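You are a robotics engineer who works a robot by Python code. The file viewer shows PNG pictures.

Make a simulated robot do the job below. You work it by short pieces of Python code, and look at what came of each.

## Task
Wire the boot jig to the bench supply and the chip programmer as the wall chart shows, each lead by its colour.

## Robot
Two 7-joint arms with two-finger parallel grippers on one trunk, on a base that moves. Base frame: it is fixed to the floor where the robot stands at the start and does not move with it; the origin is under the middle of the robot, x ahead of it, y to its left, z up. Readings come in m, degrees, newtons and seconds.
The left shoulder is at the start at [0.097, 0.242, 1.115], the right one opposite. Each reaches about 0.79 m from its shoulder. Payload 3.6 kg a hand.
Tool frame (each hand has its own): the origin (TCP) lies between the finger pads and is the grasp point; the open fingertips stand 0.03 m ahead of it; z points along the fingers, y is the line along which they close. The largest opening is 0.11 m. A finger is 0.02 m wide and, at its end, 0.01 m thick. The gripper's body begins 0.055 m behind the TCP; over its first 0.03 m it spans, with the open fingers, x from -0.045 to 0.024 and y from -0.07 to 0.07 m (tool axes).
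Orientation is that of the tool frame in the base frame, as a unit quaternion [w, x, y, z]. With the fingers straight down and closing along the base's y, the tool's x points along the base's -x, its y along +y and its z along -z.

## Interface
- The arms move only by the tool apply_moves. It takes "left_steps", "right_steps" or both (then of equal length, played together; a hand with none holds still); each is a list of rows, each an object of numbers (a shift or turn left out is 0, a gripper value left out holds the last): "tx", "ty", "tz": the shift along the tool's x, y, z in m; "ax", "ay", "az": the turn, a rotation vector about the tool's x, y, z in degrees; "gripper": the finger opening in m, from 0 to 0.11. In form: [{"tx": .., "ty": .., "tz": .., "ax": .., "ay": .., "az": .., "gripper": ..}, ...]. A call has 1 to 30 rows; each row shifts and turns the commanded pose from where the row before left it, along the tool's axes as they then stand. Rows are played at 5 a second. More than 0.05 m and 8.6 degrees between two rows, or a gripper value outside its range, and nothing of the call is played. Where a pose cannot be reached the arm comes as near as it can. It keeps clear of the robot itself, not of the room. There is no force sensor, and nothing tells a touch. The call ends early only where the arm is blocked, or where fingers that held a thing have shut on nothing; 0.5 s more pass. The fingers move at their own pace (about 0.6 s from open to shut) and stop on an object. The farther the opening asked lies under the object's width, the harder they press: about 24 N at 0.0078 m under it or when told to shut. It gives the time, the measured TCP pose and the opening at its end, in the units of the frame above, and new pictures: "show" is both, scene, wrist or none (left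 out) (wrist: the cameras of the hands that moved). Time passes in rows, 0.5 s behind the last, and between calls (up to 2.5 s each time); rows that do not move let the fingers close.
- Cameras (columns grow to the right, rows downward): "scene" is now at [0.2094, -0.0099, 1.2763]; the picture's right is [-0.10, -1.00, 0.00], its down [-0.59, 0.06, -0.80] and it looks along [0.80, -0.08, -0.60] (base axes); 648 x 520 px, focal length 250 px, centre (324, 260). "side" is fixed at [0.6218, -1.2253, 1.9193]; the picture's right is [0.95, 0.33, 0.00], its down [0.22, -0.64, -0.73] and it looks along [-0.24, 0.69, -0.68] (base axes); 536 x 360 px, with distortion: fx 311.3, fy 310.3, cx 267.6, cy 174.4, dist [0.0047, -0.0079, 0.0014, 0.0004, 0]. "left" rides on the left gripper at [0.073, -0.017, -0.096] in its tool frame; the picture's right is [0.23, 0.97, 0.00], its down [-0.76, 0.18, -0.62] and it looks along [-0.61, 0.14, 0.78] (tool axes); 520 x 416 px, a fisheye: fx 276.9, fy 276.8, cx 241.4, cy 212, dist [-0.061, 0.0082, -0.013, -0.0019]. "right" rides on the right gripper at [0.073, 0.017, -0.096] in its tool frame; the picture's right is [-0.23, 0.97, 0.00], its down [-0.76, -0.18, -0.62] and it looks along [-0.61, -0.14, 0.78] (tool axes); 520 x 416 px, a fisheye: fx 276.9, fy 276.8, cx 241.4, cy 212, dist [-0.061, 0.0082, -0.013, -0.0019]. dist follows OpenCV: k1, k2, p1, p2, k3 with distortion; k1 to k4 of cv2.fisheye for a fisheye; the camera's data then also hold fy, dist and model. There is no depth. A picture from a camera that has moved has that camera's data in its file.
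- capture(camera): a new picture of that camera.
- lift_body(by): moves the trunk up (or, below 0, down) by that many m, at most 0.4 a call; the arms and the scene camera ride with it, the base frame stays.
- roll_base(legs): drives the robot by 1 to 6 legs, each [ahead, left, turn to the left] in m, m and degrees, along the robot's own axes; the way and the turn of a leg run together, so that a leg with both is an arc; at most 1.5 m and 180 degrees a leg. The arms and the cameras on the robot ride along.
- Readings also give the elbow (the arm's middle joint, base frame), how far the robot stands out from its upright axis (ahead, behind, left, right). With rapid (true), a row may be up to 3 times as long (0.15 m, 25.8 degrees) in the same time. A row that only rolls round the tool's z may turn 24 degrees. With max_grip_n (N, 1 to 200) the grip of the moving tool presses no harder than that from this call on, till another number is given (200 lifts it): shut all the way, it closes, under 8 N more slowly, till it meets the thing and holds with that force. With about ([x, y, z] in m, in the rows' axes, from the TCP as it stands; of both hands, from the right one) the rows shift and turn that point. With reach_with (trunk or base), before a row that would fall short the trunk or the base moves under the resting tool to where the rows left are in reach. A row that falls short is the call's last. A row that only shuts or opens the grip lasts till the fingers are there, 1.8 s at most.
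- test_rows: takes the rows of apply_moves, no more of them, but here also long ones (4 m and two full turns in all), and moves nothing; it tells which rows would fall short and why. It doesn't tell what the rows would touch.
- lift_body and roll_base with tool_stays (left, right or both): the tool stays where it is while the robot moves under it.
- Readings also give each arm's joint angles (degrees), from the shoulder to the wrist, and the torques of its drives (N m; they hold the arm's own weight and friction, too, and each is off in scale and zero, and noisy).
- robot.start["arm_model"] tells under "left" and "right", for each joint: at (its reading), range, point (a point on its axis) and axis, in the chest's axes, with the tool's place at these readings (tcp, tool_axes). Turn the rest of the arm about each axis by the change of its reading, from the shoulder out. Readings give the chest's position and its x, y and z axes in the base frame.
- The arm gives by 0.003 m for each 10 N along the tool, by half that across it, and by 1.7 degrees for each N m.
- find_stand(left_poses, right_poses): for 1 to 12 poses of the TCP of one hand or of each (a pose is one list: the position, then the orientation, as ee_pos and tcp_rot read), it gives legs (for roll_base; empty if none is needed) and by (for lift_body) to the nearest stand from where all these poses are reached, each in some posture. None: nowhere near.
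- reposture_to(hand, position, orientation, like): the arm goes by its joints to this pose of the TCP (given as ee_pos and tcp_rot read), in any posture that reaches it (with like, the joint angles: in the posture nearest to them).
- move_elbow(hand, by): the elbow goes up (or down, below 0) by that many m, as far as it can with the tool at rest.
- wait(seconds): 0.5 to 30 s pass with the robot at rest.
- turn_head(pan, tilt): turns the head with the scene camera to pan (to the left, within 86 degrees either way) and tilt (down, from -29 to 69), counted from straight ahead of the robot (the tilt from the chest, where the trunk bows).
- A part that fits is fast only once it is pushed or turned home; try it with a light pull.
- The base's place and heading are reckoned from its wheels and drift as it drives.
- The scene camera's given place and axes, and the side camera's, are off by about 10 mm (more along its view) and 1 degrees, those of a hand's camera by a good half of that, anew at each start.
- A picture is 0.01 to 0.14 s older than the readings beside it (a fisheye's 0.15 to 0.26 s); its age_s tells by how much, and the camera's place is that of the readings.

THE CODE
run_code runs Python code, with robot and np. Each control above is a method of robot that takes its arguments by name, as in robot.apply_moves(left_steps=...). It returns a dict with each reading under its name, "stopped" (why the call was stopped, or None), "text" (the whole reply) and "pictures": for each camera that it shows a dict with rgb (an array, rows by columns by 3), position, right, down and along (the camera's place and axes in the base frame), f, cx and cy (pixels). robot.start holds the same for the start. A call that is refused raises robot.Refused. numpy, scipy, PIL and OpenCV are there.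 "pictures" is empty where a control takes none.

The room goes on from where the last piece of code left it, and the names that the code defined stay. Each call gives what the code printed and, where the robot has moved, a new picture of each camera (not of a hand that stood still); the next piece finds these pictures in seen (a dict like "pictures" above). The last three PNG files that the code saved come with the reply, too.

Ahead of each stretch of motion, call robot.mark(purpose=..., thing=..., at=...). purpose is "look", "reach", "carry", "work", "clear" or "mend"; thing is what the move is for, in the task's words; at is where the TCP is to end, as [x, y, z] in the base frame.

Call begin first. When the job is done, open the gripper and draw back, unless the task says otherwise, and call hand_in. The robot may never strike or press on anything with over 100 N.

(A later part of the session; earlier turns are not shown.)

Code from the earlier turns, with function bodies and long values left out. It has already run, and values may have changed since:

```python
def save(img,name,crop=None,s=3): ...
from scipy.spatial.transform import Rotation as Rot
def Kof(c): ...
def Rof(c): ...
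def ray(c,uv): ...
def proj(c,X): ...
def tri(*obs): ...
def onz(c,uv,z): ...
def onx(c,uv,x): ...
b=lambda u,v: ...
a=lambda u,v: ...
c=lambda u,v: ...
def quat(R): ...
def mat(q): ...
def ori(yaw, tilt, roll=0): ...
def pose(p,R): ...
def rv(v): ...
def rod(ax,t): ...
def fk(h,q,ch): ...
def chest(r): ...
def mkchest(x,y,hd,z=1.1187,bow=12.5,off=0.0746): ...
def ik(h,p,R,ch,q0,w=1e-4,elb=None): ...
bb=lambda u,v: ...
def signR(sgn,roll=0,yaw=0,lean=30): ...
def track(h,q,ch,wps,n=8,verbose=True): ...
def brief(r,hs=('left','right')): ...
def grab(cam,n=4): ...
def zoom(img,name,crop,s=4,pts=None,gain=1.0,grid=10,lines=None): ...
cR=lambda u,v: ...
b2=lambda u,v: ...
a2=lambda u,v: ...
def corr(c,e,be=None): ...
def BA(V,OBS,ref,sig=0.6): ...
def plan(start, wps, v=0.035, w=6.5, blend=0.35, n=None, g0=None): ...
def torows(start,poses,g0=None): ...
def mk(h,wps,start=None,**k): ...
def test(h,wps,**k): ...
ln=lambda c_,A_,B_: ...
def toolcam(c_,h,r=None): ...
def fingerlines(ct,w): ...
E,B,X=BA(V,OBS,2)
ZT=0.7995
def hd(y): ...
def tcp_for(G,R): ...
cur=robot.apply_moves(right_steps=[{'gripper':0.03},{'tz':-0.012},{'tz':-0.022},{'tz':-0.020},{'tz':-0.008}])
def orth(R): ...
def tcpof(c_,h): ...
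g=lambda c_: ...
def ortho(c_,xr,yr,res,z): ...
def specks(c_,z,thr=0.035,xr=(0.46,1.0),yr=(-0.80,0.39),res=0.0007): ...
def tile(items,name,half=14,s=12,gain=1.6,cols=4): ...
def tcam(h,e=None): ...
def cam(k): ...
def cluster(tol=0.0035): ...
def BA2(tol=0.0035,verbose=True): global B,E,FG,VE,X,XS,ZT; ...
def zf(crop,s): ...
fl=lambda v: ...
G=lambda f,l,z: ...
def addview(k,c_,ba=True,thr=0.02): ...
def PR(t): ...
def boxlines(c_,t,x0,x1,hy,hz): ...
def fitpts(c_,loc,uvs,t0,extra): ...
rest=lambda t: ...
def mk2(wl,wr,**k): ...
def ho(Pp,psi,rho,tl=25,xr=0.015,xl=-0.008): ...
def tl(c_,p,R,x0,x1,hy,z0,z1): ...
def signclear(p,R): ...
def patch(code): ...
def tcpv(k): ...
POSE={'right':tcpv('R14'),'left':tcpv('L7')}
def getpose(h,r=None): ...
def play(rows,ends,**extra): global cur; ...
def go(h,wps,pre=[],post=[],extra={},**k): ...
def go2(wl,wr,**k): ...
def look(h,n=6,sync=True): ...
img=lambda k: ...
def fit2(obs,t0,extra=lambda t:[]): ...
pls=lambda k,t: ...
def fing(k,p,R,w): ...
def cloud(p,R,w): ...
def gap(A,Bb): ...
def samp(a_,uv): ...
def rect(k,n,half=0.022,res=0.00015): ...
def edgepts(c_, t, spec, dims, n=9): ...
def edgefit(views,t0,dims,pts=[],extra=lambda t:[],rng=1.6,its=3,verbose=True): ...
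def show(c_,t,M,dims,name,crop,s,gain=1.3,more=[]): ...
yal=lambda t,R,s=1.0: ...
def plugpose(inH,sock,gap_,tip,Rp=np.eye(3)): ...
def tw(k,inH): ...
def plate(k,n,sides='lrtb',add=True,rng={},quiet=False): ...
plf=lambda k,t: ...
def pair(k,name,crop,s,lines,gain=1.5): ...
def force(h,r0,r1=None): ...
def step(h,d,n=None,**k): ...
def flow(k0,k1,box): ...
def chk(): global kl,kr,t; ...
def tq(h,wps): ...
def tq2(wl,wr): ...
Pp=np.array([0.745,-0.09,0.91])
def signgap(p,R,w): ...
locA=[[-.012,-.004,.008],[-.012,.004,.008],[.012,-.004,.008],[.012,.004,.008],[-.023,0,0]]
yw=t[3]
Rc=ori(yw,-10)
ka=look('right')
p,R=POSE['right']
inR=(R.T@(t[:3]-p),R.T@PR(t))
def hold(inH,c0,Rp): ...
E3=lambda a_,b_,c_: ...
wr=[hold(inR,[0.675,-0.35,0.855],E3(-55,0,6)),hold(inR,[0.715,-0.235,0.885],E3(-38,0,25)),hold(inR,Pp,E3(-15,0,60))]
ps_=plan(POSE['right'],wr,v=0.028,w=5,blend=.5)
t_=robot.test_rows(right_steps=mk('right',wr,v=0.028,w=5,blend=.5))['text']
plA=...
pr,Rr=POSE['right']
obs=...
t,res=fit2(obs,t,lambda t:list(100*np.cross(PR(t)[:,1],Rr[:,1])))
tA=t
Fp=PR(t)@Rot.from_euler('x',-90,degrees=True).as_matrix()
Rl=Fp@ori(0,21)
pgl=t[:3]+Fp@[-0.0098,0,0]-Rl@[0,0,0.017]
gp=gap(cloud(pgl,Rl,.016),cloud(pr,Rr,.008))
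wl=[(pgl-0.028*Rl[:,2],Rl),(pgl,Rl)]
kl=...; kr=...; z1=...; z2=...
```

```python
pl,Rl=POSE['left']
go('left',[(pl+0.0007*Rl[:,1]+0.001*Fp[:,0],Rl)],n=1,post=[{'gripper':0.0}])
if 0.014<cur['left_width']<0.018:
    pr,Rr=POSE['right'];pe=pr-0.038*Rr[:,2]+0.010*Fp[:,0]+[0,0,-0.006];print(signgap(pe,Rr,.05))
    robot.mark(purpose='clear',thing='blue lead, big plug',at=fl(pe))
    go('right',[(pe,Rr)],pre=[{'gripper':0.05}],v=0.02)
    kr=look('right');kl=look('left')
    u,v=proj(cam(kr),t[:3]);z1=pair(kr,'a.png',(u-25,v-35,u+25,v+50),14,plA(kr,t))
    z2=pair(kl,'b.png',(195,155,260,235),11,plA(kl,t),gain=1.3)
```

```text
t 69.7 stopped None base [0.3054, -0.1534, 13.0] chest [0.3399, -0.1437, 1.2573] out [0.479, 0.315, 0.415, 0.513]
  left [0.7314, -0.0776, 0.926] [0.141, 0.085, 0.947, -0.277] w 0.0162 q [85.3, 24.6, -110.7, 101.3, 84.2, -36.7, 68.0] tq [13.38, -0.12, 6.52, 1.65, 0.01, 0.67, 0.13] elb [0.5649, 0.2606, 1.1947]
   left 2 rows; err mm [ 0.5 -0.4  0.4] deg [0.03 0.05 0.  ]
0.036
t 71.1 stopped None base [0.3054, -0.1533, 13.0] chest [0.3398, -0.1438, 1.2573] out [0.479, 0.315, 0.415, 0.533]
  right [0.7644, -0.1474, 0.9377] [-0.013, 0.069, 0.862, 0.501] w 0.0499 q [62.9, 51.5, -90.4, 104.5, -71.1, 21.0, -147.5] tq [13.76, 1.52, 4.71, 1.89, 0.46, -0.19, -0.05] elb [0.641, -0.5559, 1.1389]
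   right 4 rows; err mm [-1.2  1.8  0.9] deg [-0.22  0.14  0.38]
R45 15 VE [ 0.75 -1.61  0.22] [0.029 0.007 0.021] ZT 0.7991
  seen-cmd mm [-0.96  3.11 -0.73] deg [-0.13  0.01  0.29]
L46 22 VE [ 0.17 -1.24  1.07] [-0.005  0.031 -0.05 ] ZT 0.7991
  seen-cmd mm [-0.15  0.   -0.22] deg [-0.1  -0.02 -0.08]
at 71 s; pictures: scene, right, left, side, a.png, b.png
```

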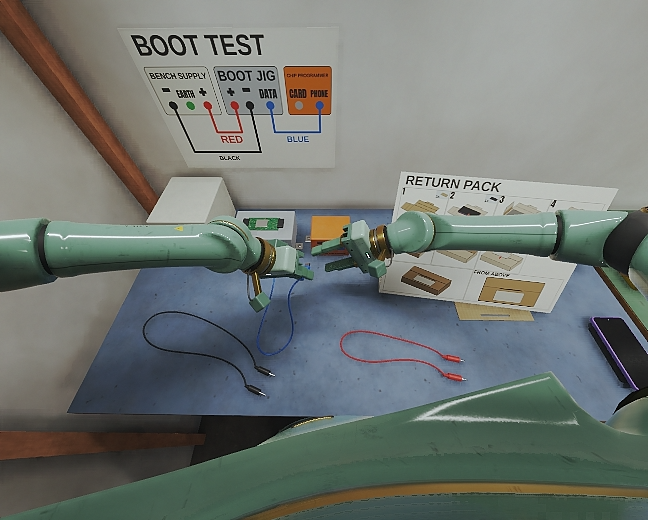

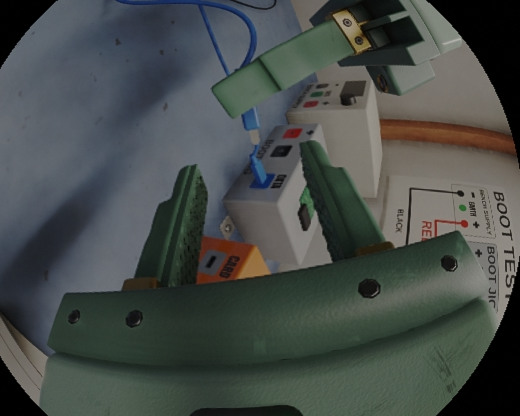

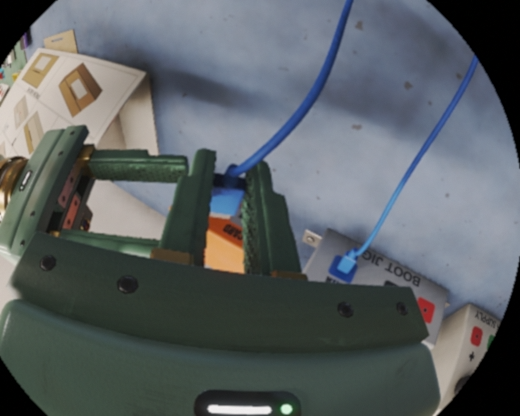

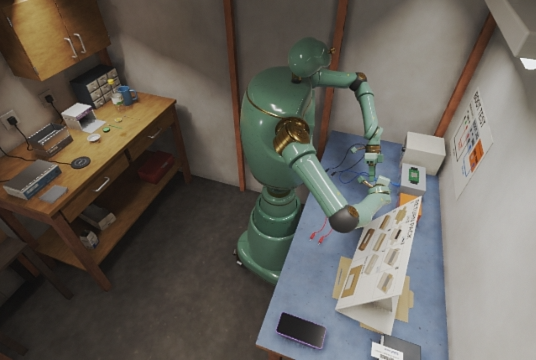

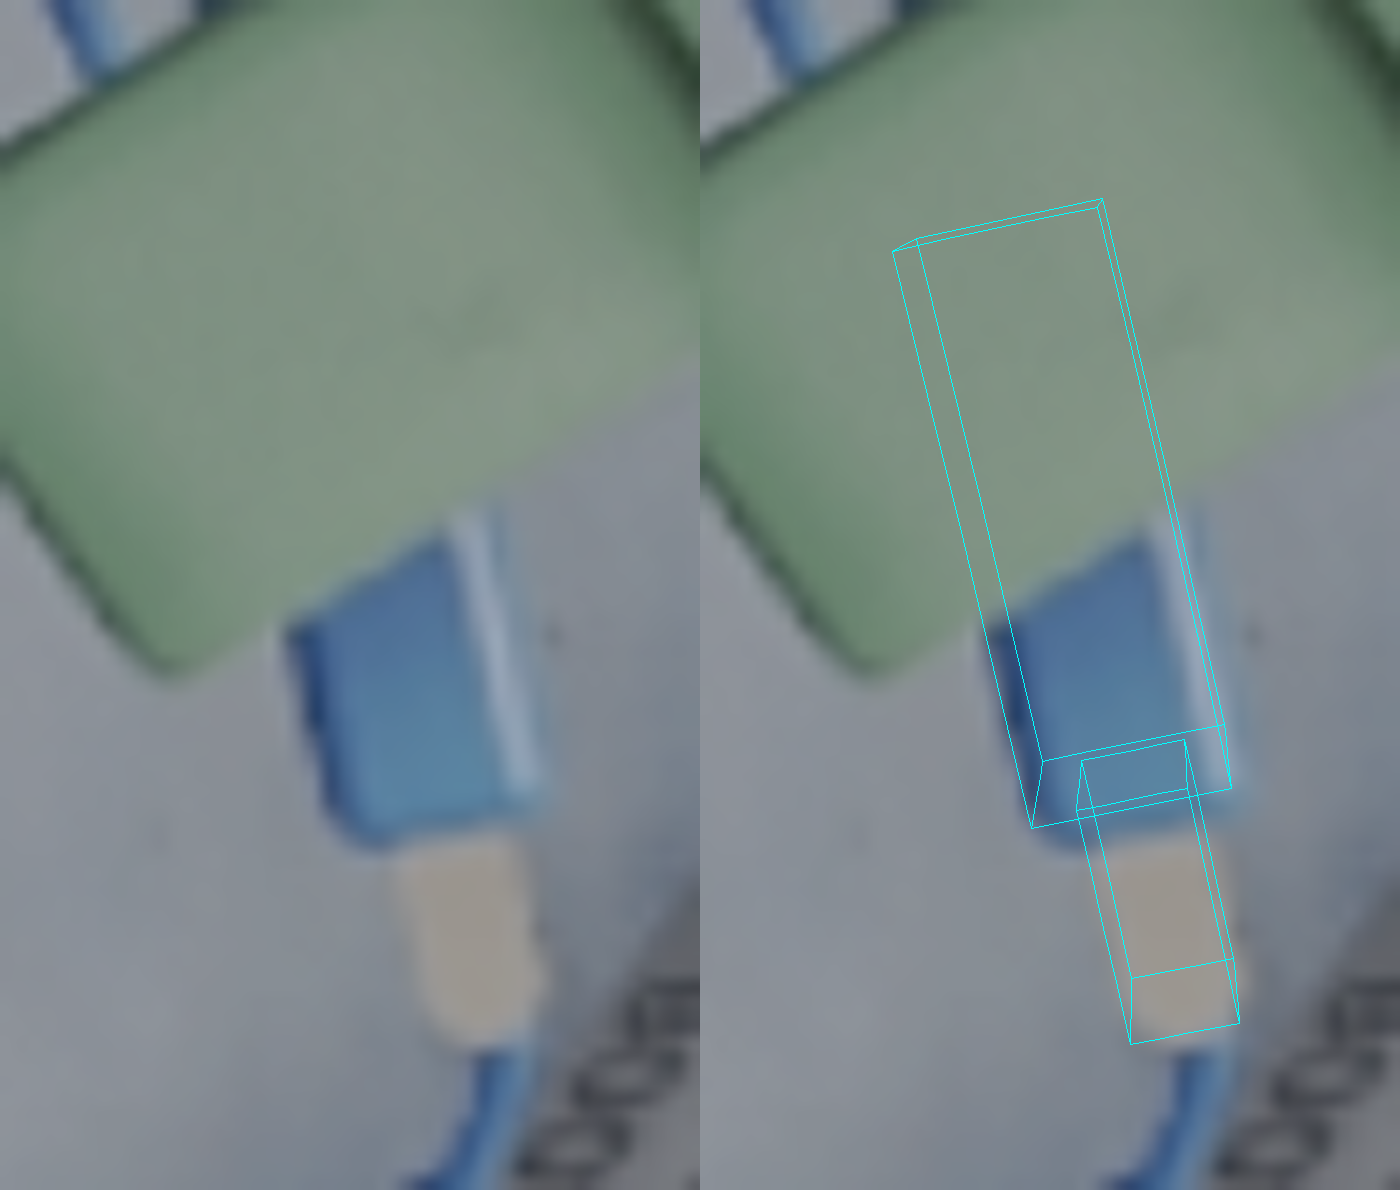

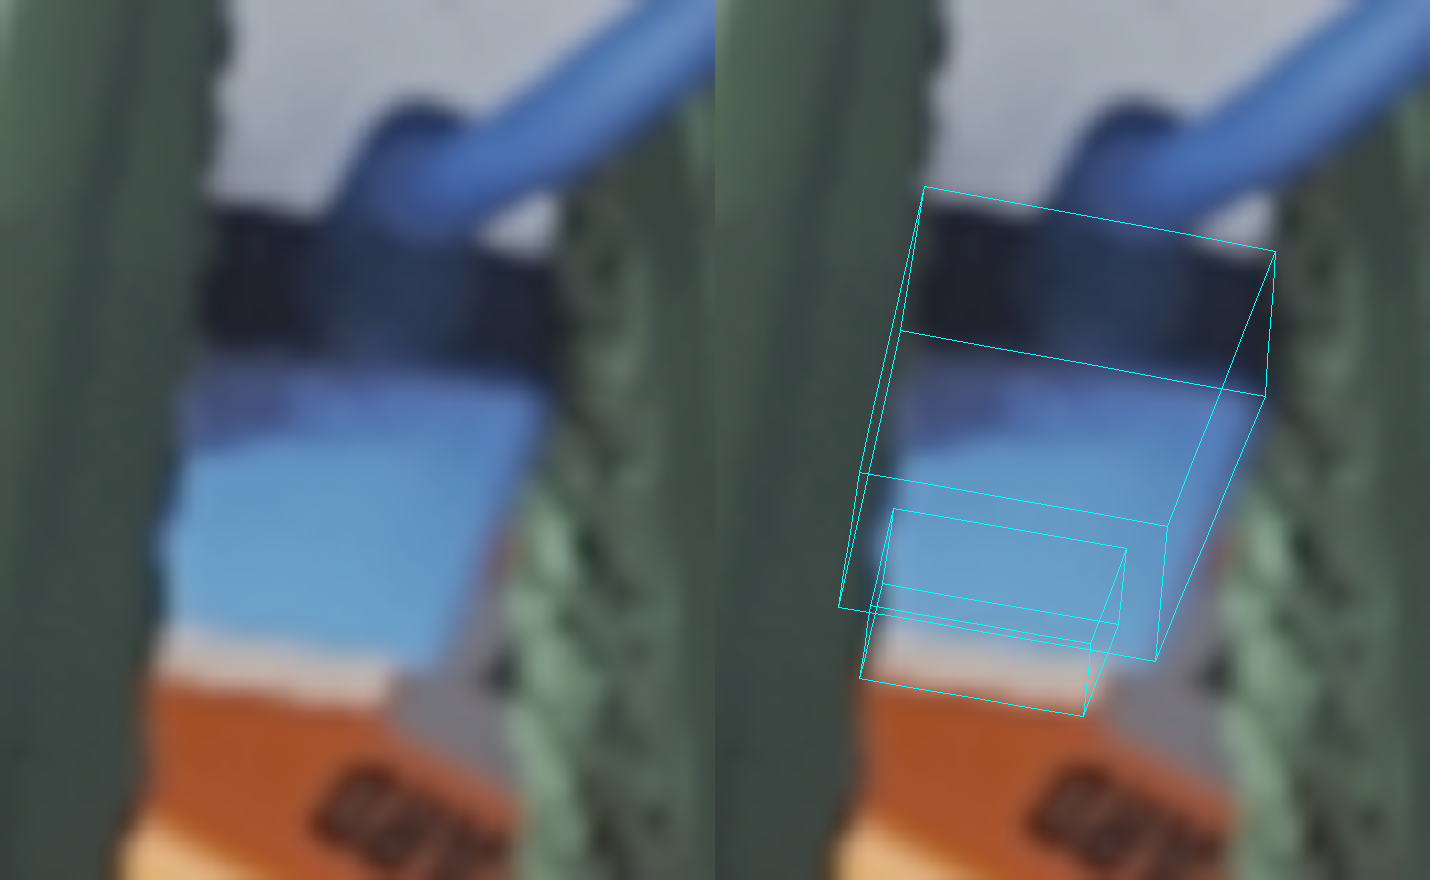

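```python
plate(kr,'jigP');plate(kr,'jigM');plate(kr,'card','ltb',rng=dict(t=(0,.008),b=(0.002,.008)))
BA2(0.0025,False);POSE['left']=tcpv(kl);POSE['right']=tcpv(kr);pl,Rl=POSE['left'];pr,Rr=POSE['right']
tN=np.array([*tA[:3],*Rot.from_matrix(Rl@ori(0,21).T).as_euler('ZYX',degrees=True)])
obs=[(cam(kr),[[.012,-.008,0],[.0213,-.005,0]],[z1(444,828),z1(484,1048)]),(cam(kl),[[-.012,-.008,-.0039],[-.012,.008,-.0039],[.012,.0077,.0039],[-.023,0,0]],[z2(208,199),z2(560,262),z2(437,672),z2(420,152)])]
t,res=fit2(obs,tN,lambda t:list((t[3:]-tN[3:])*1.0));print(t,tN,res)
inL=(Rl.T@(t[:3]-pl),Rl.T@PR(t));print(inL,X['phone'])
pa=plugpose(inL,X['phone'],0.006,.0213);pb=plugpose(inL,X['phone']+[0,0.002,0.008],0.035,.0213)
wl=[pb,pa]
Rm=ori(-20,-5,35);PARK=(np.array([0.655,-0.43,1.17]),ori(-35,0,0))
wr=[(np.array([0.72,-0.25,1.00]),Rm),PARK]
rr=mk('right',wr,blend=.5);rl=[{'tx':0}]*2+mk('left',wl,v=0.02,blend=0.5);n=max(len(rr),len(rl));pad=lambda r_:r_+[{'tx':0}]*(n-len(r_))
A_=[POSE['left']]*2+plan(POSE['left'],wl,v=.02,blend=.5);B_=plan(POSE['right'],wr,blend=.5)
gs=[min(gap(cloud(*A_[min(i,len(A_)-1)][:2],.016),cloud(*B_[min(i,len(B_)-1)][:2],.05))) for i in range(n)];sg=[signgap(q[0],q[1],.05) for q in B_];print(gs,sg)
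rows=dict(left_steps=pad(rl),right_steps=pad(rr));t_=robot.test_rows(**rows)['text'];print(t_)
robot.mark(purpose='carry',thing='blue lead, big plug to the chip programmer PHONE socket',at=fl(pa[0]))
k0=kl
if 'every row' in t_ and min(gs)>0.012 and min(sg)>0.015 and np.abs(res).max()<2:
    play(rows,{'left':pa,'right':PARK})
    kl=look('left');t=tw(kl,inL)
    plF=lambda k,t:boxlines(cam(k),t,-.012,.012,.008,.004)+boxlines(cam(k),t,.012,.0213,.006,.00225)+boxlines(cam(k),t,X['phone'][0]-t[0],X['phone'][0]-t[0],.006,.00225)
    z2=pair(kl,'b.png',(190,155,260,265),10,plF(kl,t),gain=1.3);zoom(img(kl),'a.png',(120,120,480,320),4)
```

```text
R45 jigP {'l': 0.07, 'r': -0.24, 't': 0.17, 'b': -0.11} [0.   0.15 0.14]
R45 jigM {'l': 0.01, 'r': -0.0, 't': 0.16, 'b': -0.04} [0.   0.01 0.1 ]
R45 card {'l': 0.03, 't': -0.23, 'b': -0.1} [ 0.    0.03 -0.07]
[  0.7449  -0.0895   0.9118 -15.5877  -0.2299 -30.2553] [  0.7438  -0.0893   0.912  -15.9522  -0.3281 -30.1314] [-0.5  0.5  0.2 -0.8  0.   0.3 -0.2  0.4 -0.4 -0.2  0.4 -0.2  0.4  0.1 -0.1]
(array([-0.0101, -0.    ,  0.0207]), array([[-0.9342,  0.0067, -0.3568],
       [ 0.0064,  1.    ,  0.0021],
       [ 0.3568, -0.0003, -0.9342]])) [ 0.8696 -0.1761  0.8384]
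[0.0266, 0.0369, 0.0541, 0.0558, 0.0629, 0.0783, 0.0904, 0.1066, 0.1182, 0.1182, 0.1389, 0.1728, 0.1959, 0.2069] [0.042, 0.052, 0.062, 0.08, 0.094, 0.108, 0.125, 0.139, 0.152, 0.165, 0.178, 0.192, 0.201, 0.205]
every row is in reach
t 74.5 stopped None base [0.3054, -0.1534, 13.0] chest [0.3404, -0.1432, 1.257] out [0.524, 0.315, 0.309, 0.619]
  left [0.8263, -0.177, 0.8557] [0.181, 0.004, 0.983, -0.001] w 0.0162 q [76.0, -18.8, -112.6, 47.7, 83.5, -66.2, 86.0] tq [14.22, -2.43, 4.15, -0.22, -0.21, 0.1, 0.09] elb [0.5937, 0.0304, 1.1501]
  right [0.6548, -0.4323, 1.1707] [0.002, 0.303, 0.953, 0.002] w 0.0499 q [130.4, 88.3, -100.0, 138.1, -119.5, 133.6, -129.1] tq [6.93, -3.64, 3.67, -2.46, -0.01, 0.01, -0.11] elb [0.5161, -0.6733, 1.2759]
   left 14 rows; err mm [ 0.8 -1.   1.6] deg [-0.15  0.04 -0.11]
   right 14 rows; err mm [-0.2 -2.3  0.7] deg [ 0.15 -0.29 -0.28]
L47 14 VE [-1.11 -0.64 -1.32] [ 0.    -0.017  0.01 ] ZT 0.7991
  seen-cmd mm [ 0.82 -0.4   0.11] deg [-0.15  0.01 -0.15]
at 74 s; pictures: scene, right, left, side, b.png, a.png
```

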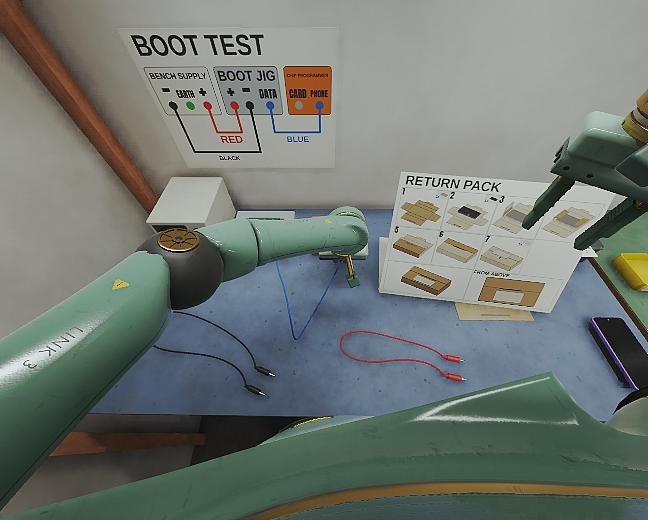

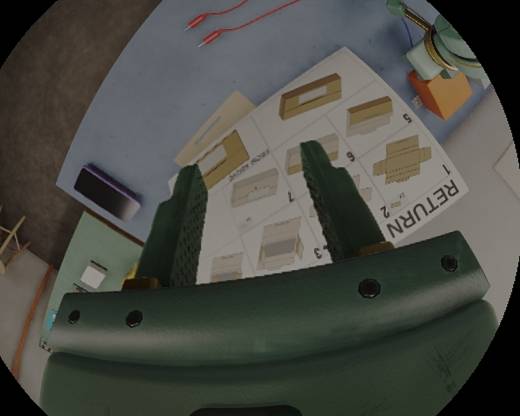

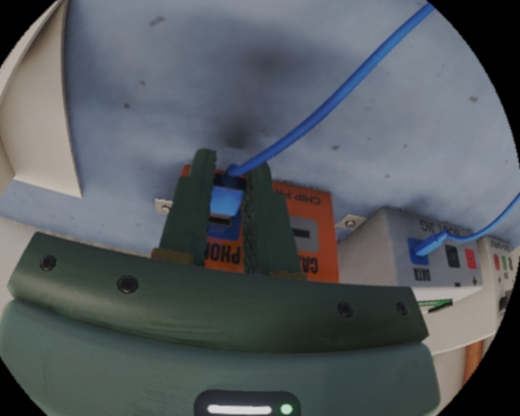

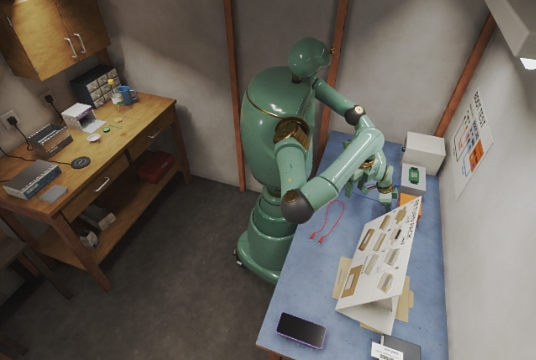

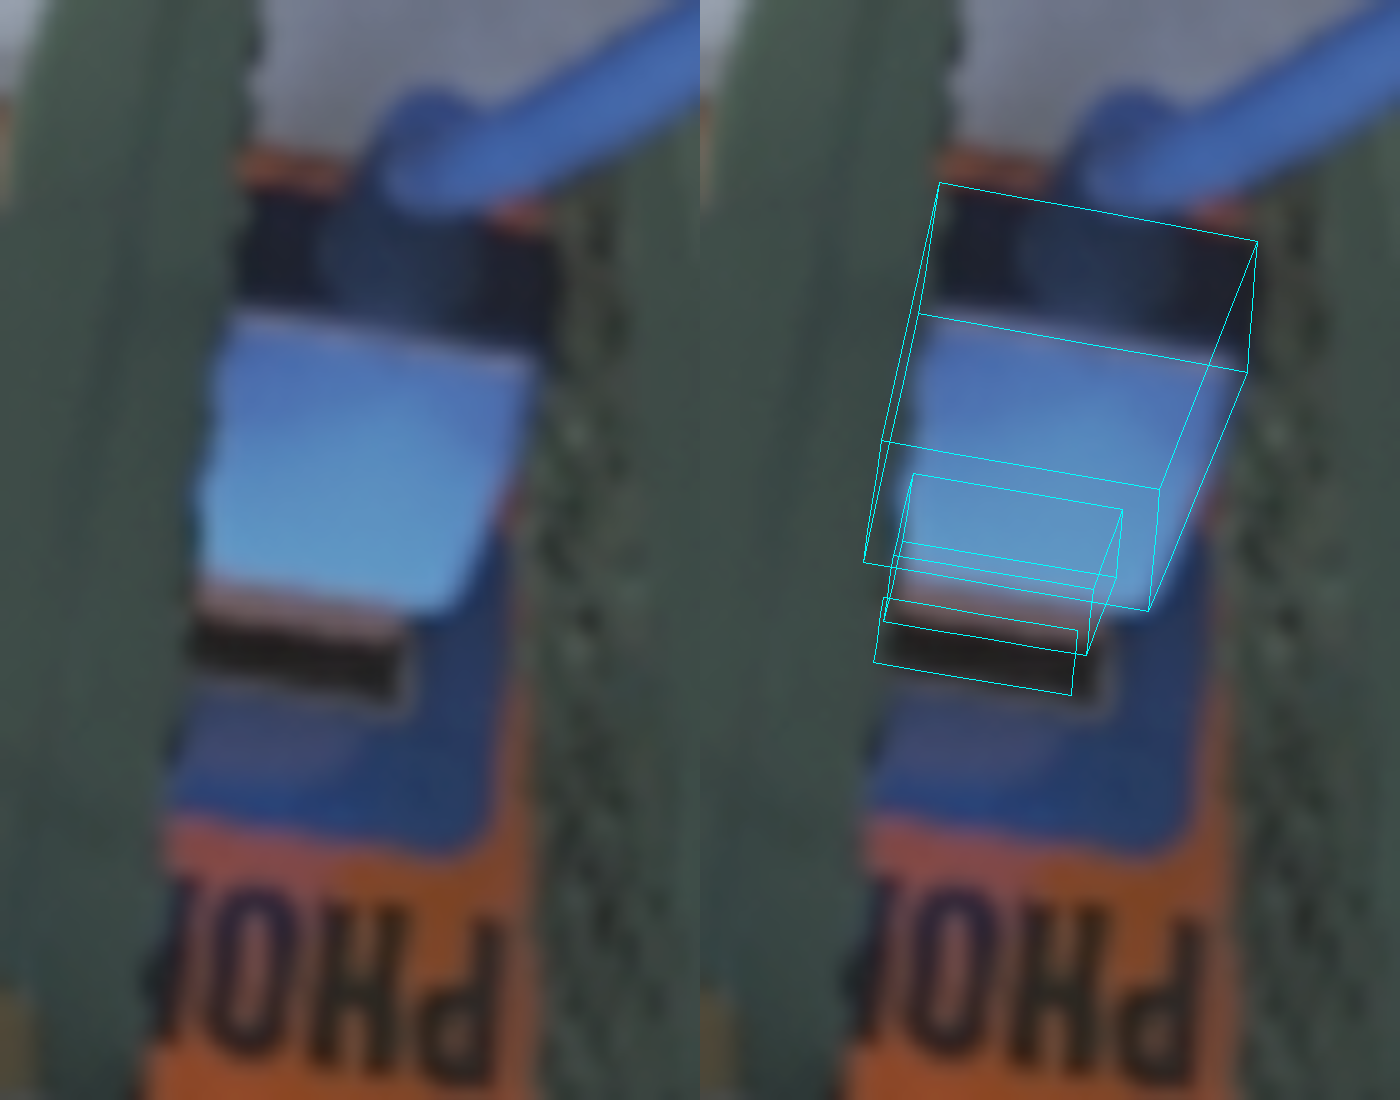

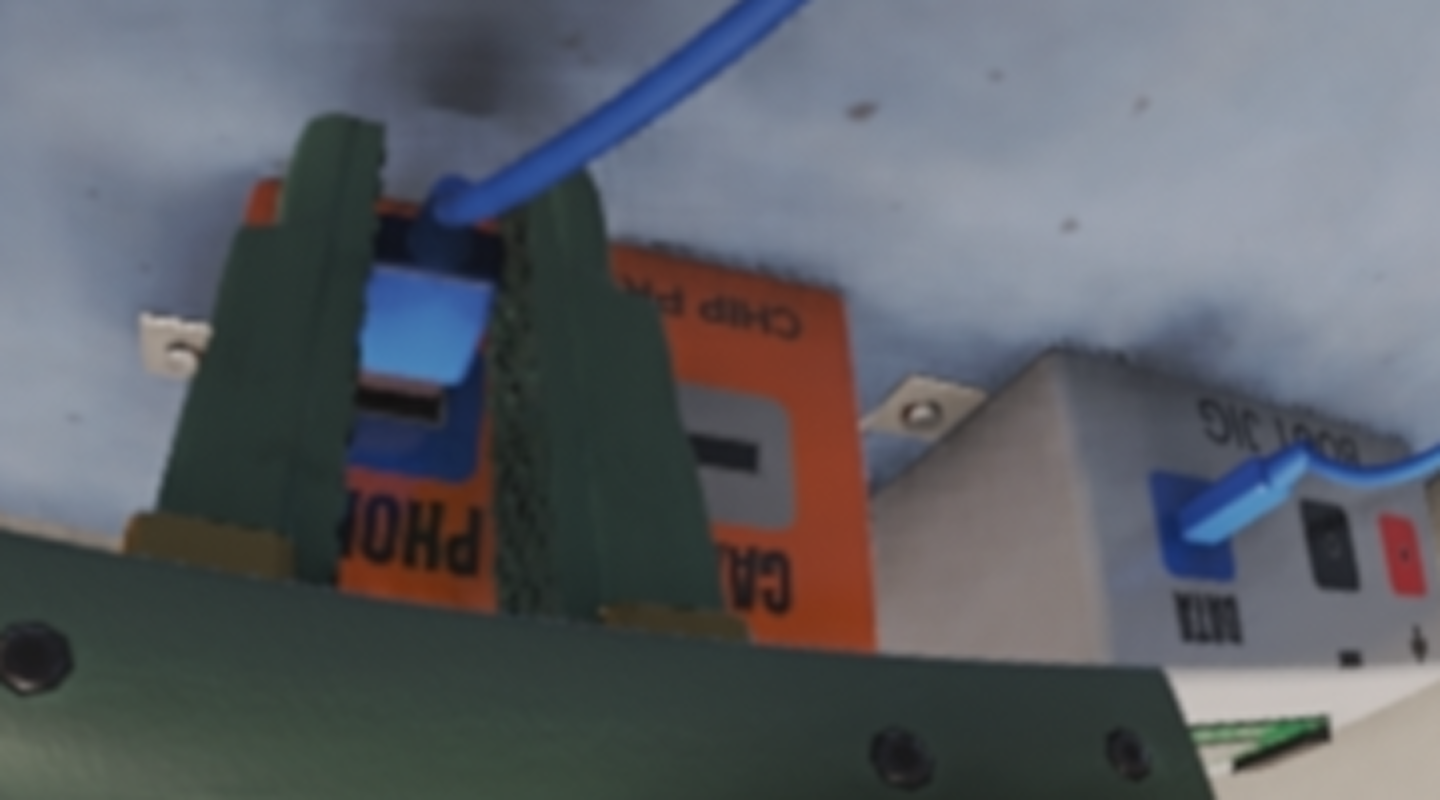

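```python
def plates_phone(k,q=False):
    plate(k,'card','ltb',rng=dict(t=(0,.008),b=(0,.008)),quiet=q);plate(k,'jigP',quiet=q)
plates_phone(kl);plate(kl,'phone','lt',rng=dict(t=(-.003,.008),l=(0.002,.008)))
BA2(0.0025,False);POSE['left']=tcpv(kl);t=tw(kl,inL);d=t[:3]+PR(t)@[.0213,0,0]-X['phone'];print(t,d*1000,X['phone'],X['card'])
z2=pair(kl,'c.png',(190,155,260,265),10,plF(kl,t),gain=1.3)
rfree=cur;k0=kl;pl,Rl=POSE['left']
dy=float(np.clip(-d[1],0.0005,0.0012));dz=float(np.clip(-d[2],-0.0004,0.0005))
robot.mark(purpose='work',thing='blue lead, big plug into the chip programmer PHONE socket',at=fl(pl+[-d[0]+0.0093,dy,dz]))
go('left',[(pl+[0.003,dy,dz],Rl),(pl+[-d[0]+0.0055,dy,dz],Rl)],n=7);print('F',force('left',rfree))
def chk():
    global kl,t
    kl=look('left');plates_phone(kl,True);BA2(0.0025,False);POSE['left']=tcpv(kl)
    t=tw(kl,inL);print(t,'tip-sock',(t[:3]+PR(t)@[.0213,0,0]-X['phone'])*1000,'slip px',flow(k0,kl,(216,178,242,196)))
    pair(kl,'b.png',(190,155,260,265),10,plF(kl,t),gain=1.3)
chk()
```

```text
L47 card {'l': 0.21, 't': 0.03, 'b': -0.04} [0.   0.21 0.03]
L47 jigP {'l': -0.15, 'r': -0.19, 't': -0.09, 'b': -0.02} [ 0.    0.02 -0.04]
L47 phone {'l': -0.58, 't': 0.33} [ 0.   -0.58  0.33]
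[ 0.8431 -0.1766  0.8384 -0.1497  0.0187 -0.1374] [-5.7077 -0.1009  0.2037] [ 0.8702 -0.1766  0.8382] [ 0.869  -0.124   0.8389]
t 76.3 stopped None base [0.3053, -0.1533, 13.0] chest [0.3391, -0.1444, 1.2588] out [0.532, 0.315, 0.311, 0.618]
  left [0.8337, -0.1753, 0.856] [0.181, 0.002, 0.984, 0.0] w 0.0162 q [75.0, -20.5, -111.6, 42.7, 84.4, -65.7, 82.2] tq [15.09, -3.37, 3.75, -1.39, -0.89, 0.61, 0.05] elb [0.5889, 0.0233, 1.1499]
   left 7 rows; err mm [-3.8  0.7  2.1] deg [0.06 0.04 0.29]
F [ 6.5 -2.5 -2.8]
L48 13 VE [-0.46 -0.23  0.21] [-0.003 -0.002  0.003] ZT 0.7991
  seen-cmd mm [-2.58  0.34  0.75] deg [0.03 0.03 0.25]
[ 0.8518 -0.1758  0.8389  0.0903  0.0517 -0.089 ] tip-sock [2.9638 0.7742 0.7253] slip px [-0.16  0.14]
at 76 s; pictures: scene, left, side, c.png, b.png
```

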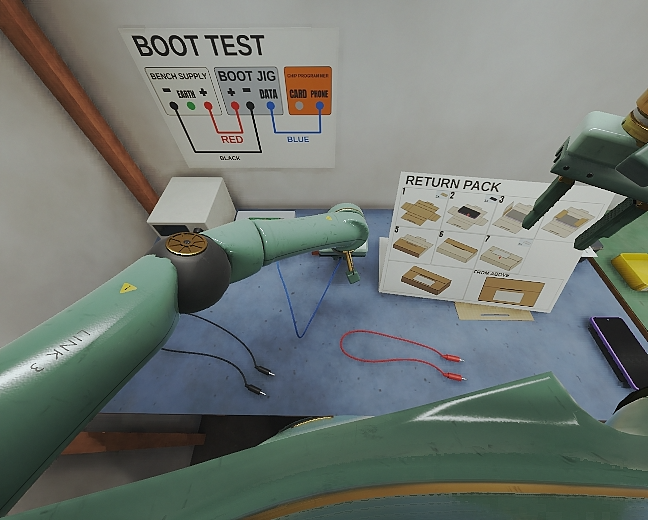

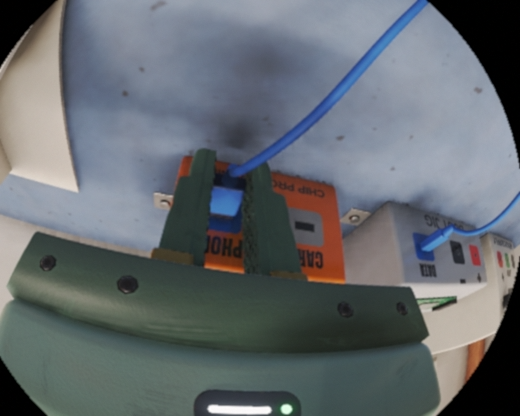

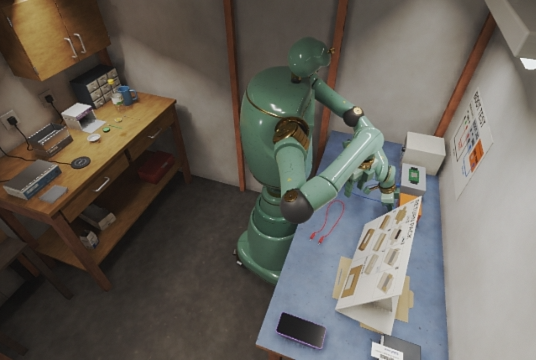

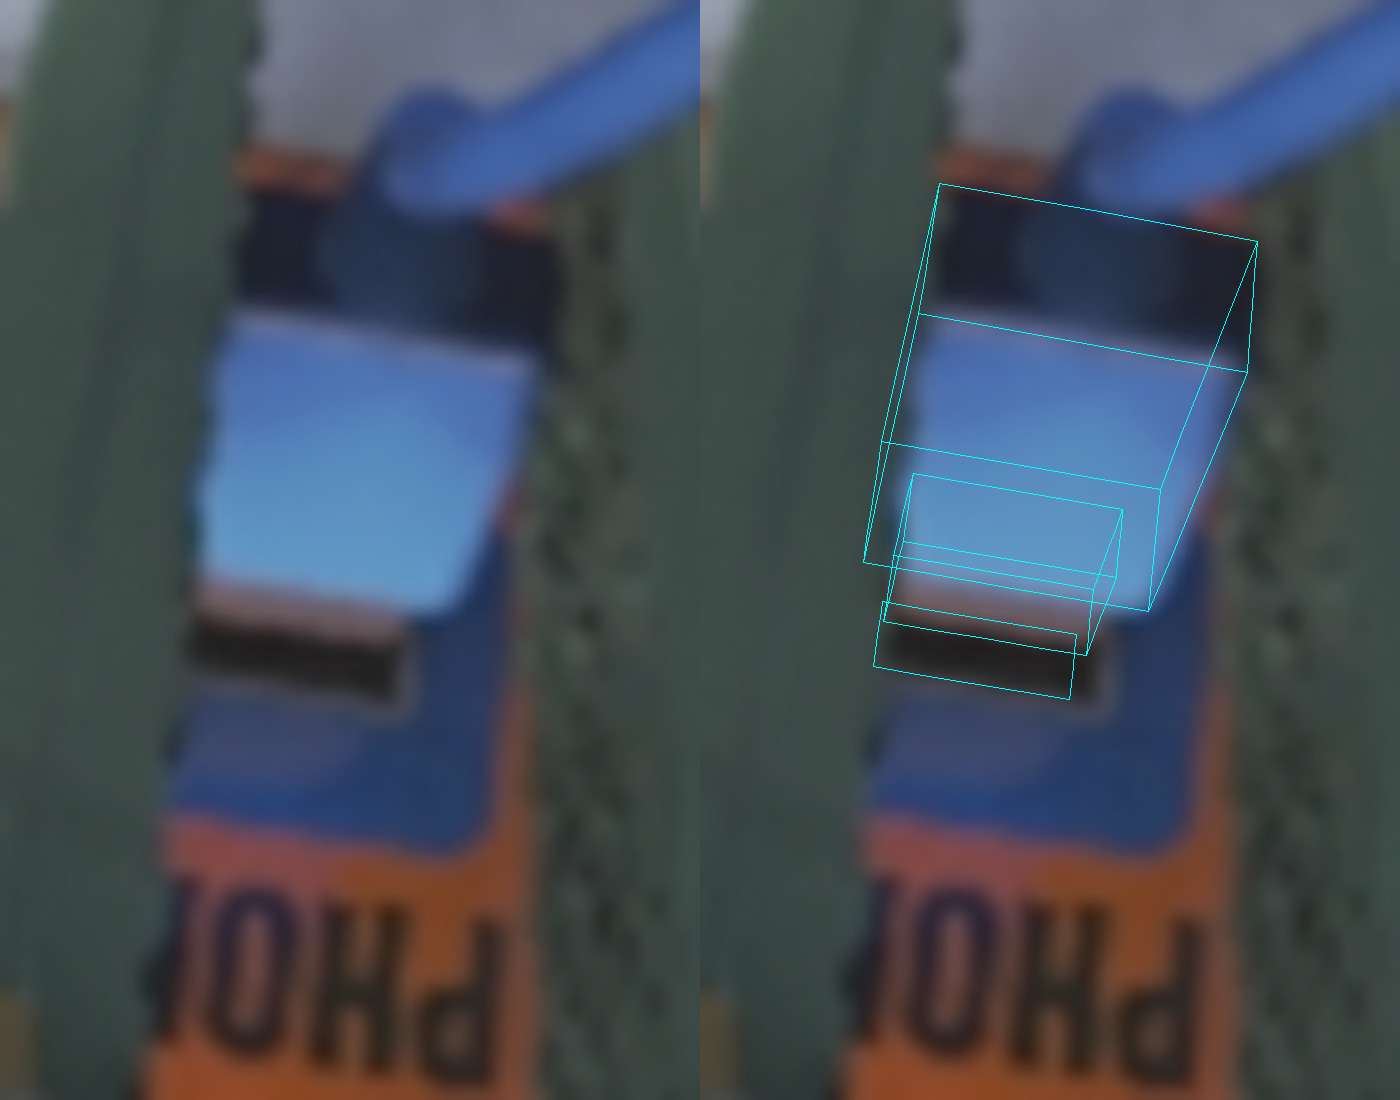

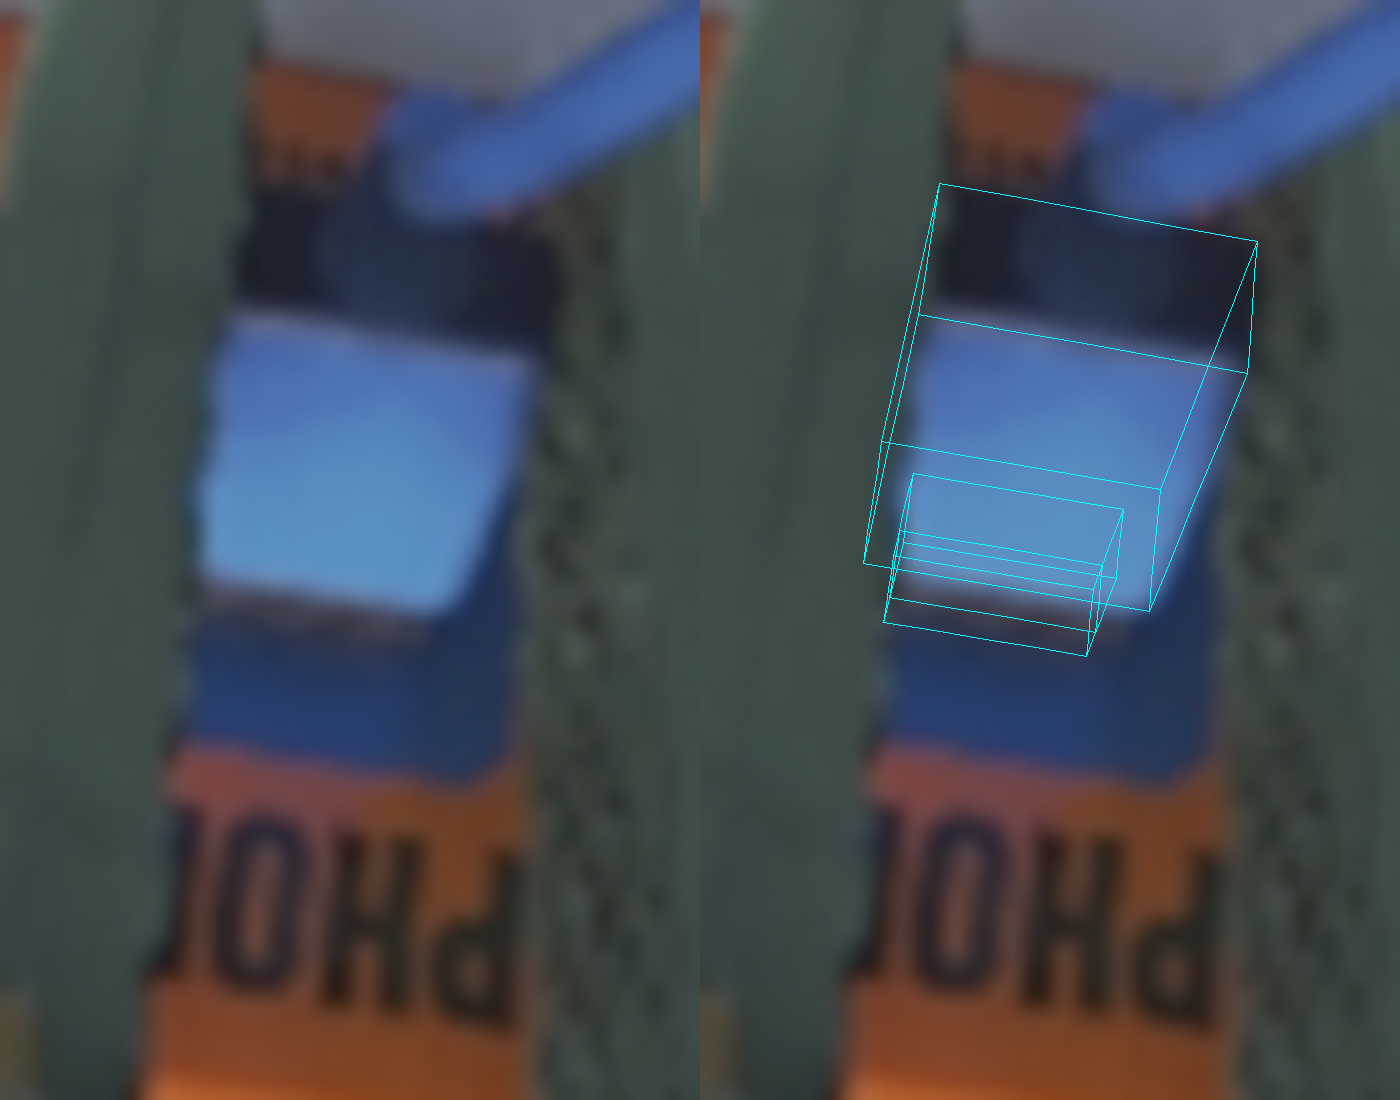

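```python
x_before=POSE['left'][0][0]
step('left',[0.0088,0.0002,0.0002],n=6);print('F',force('left',rfree));chk();print('advance',POSE['left'][0][0]-x_before)
```

```text
t 77.7 stopped None base [0.3052, -0.1533, 13.0] chest [0.3374, -0.1448, 1.2585] out [0.538, 0.315, 0.312, 0.618]
  left [0.84, -0.1759, 0.8561] [0.176, 0.004, 0.984, 0.001] w 0.0162 q [74.1, -22.1, -110.4, 37.9, 85.9, -65.8, 78.2] tq [20.56, -3.07, 4.67, -3.18, -2.46, 1.61, 0.1] elb [0.5848, 0.0122, 1.1455]
   left 6 rows; err mm [-3.7 -0.4  1.2] deg [ 0.16  0.57 -0.16]
F [18.5 -5.4 -0.5]
L49 14 VE [-0.43 -1.6   0.07] [ 0.02  -0.007 -0.005] ZT 0.7992
  seen-cmd mm [-3.9  -0.28  0.28] deg [ 0.11  0.71 -0.04]
[ 0.8564 -0.1759  0.8392  0.0527  0.764   0.0202] tip-sock [7.6144 0.6427 0.6913] slip px [-0.12  0.68]
advance 0.0048309352408909545
at 78 s; pictures: scene, left, side, b.png
```

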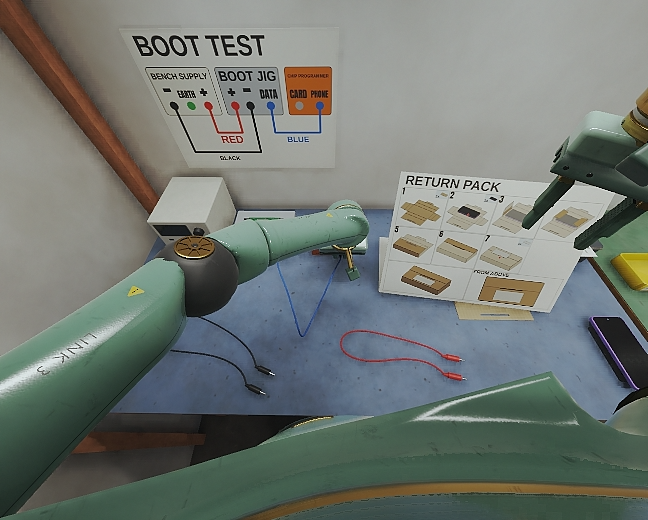

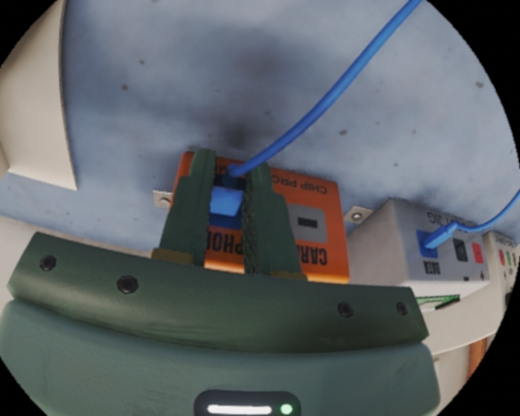

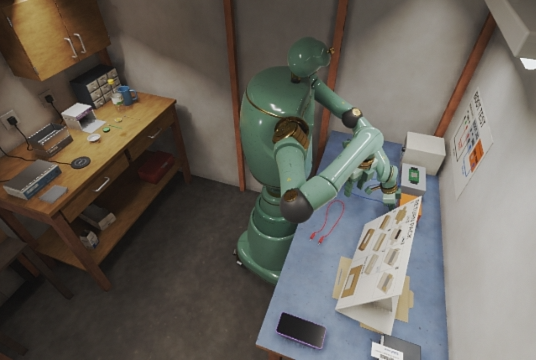

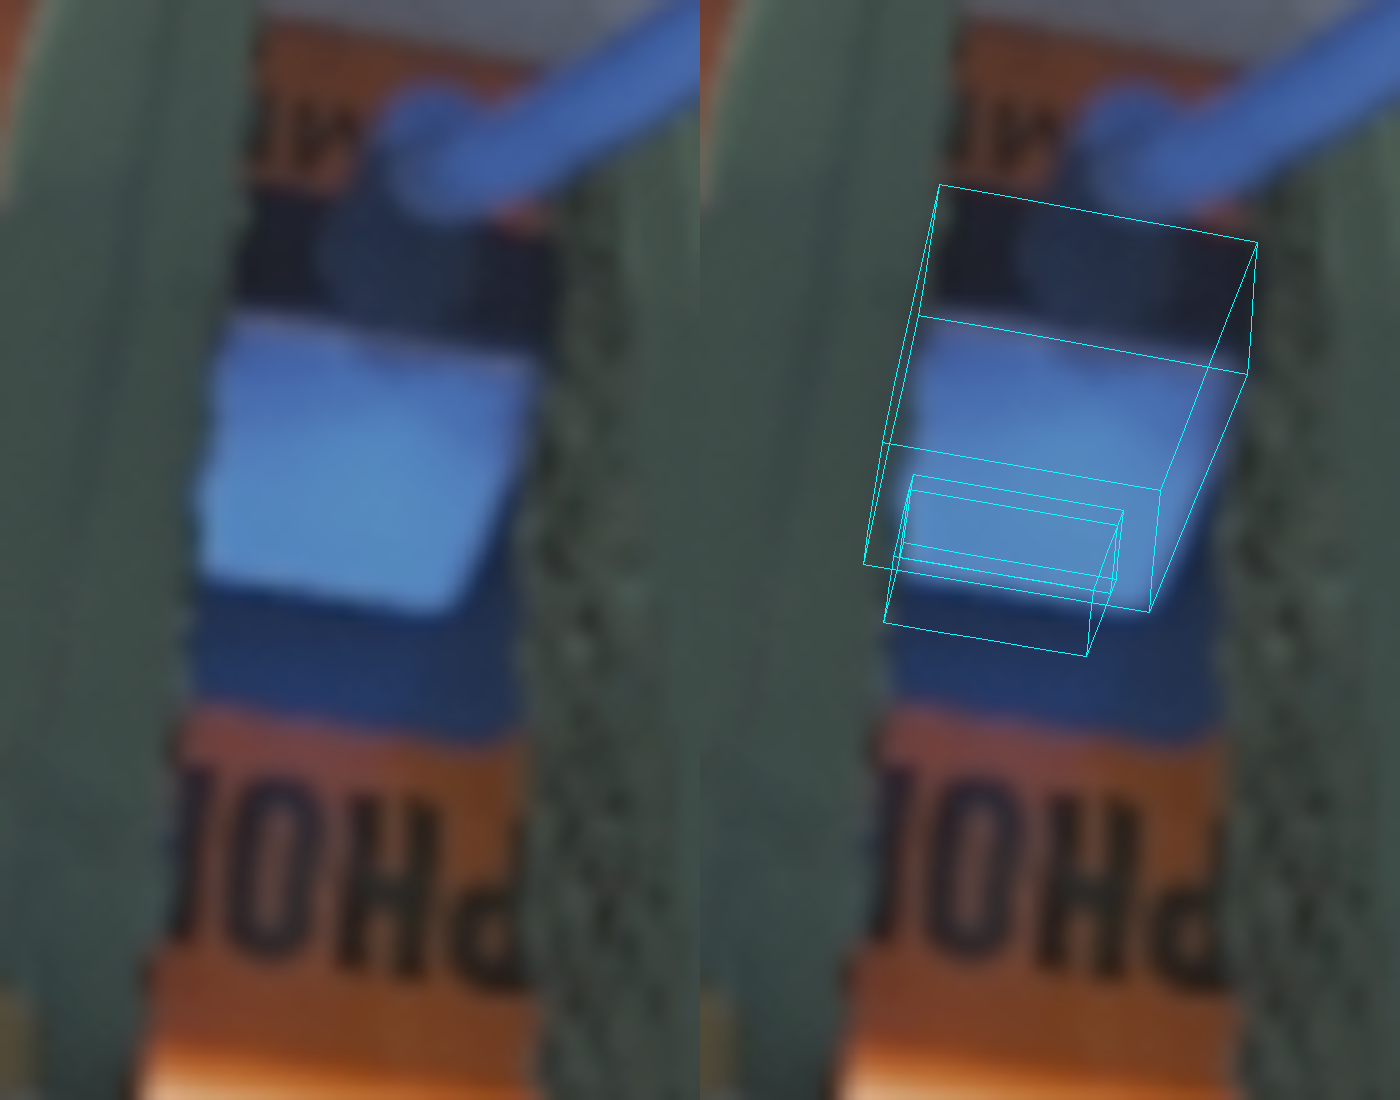

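```python
kp=kl;x_before=POSE['left'][0][0]
step('left',[0.002,0,0],n=2);print('F',force('left',rfree));chk();print('advance',POSE['left'][0][0]-x_before,flow(kp,kl,(208,220,240,256)))
```

```text
t 78.4 stopped None base [0.3053, -0.1533, 13.0] chest [0.337, -0.1439, 1.2573] out [0.538, 0.315, 0.313, 0.617]
  left [0.8401, -0.1759, 0.8562] [0.175, 0.004, 0.985, 0.001] w 0.0162 q [73.8, -22.6, -110.2, 36.9, 86.0, -65.8, 77.4] tq [21.64, -2.72, 4.86, -4.4, -2.96, 2.18, 0.04] elb [0.5866, 0.0127, 1.1441]
   left 2 rows; err mm [-1.7 -0.1  1. ] deg [ 0.06 -0.01 -0.12]
F [24.7 -7.4 -3. ]
L50 15 VE [-0.4  -1.48 -0.19] [ 0.02  -0.013  0.011] ZT 0.7992
  seen-cmd mm [-1.99  0.01  0.2 ] deg [0.04 0.07 0.02]
[ 0.8564 -0.1759  0.8393  0.0722  0.8446  0.0544] tip-sock [7.6275 0.6531 0.7422] slip px [-0.33  0.75]
advance 3.0461437431350546e-05 [ 0.11 -0.12]
at 78 s; pictures: scene, side, b.png
```

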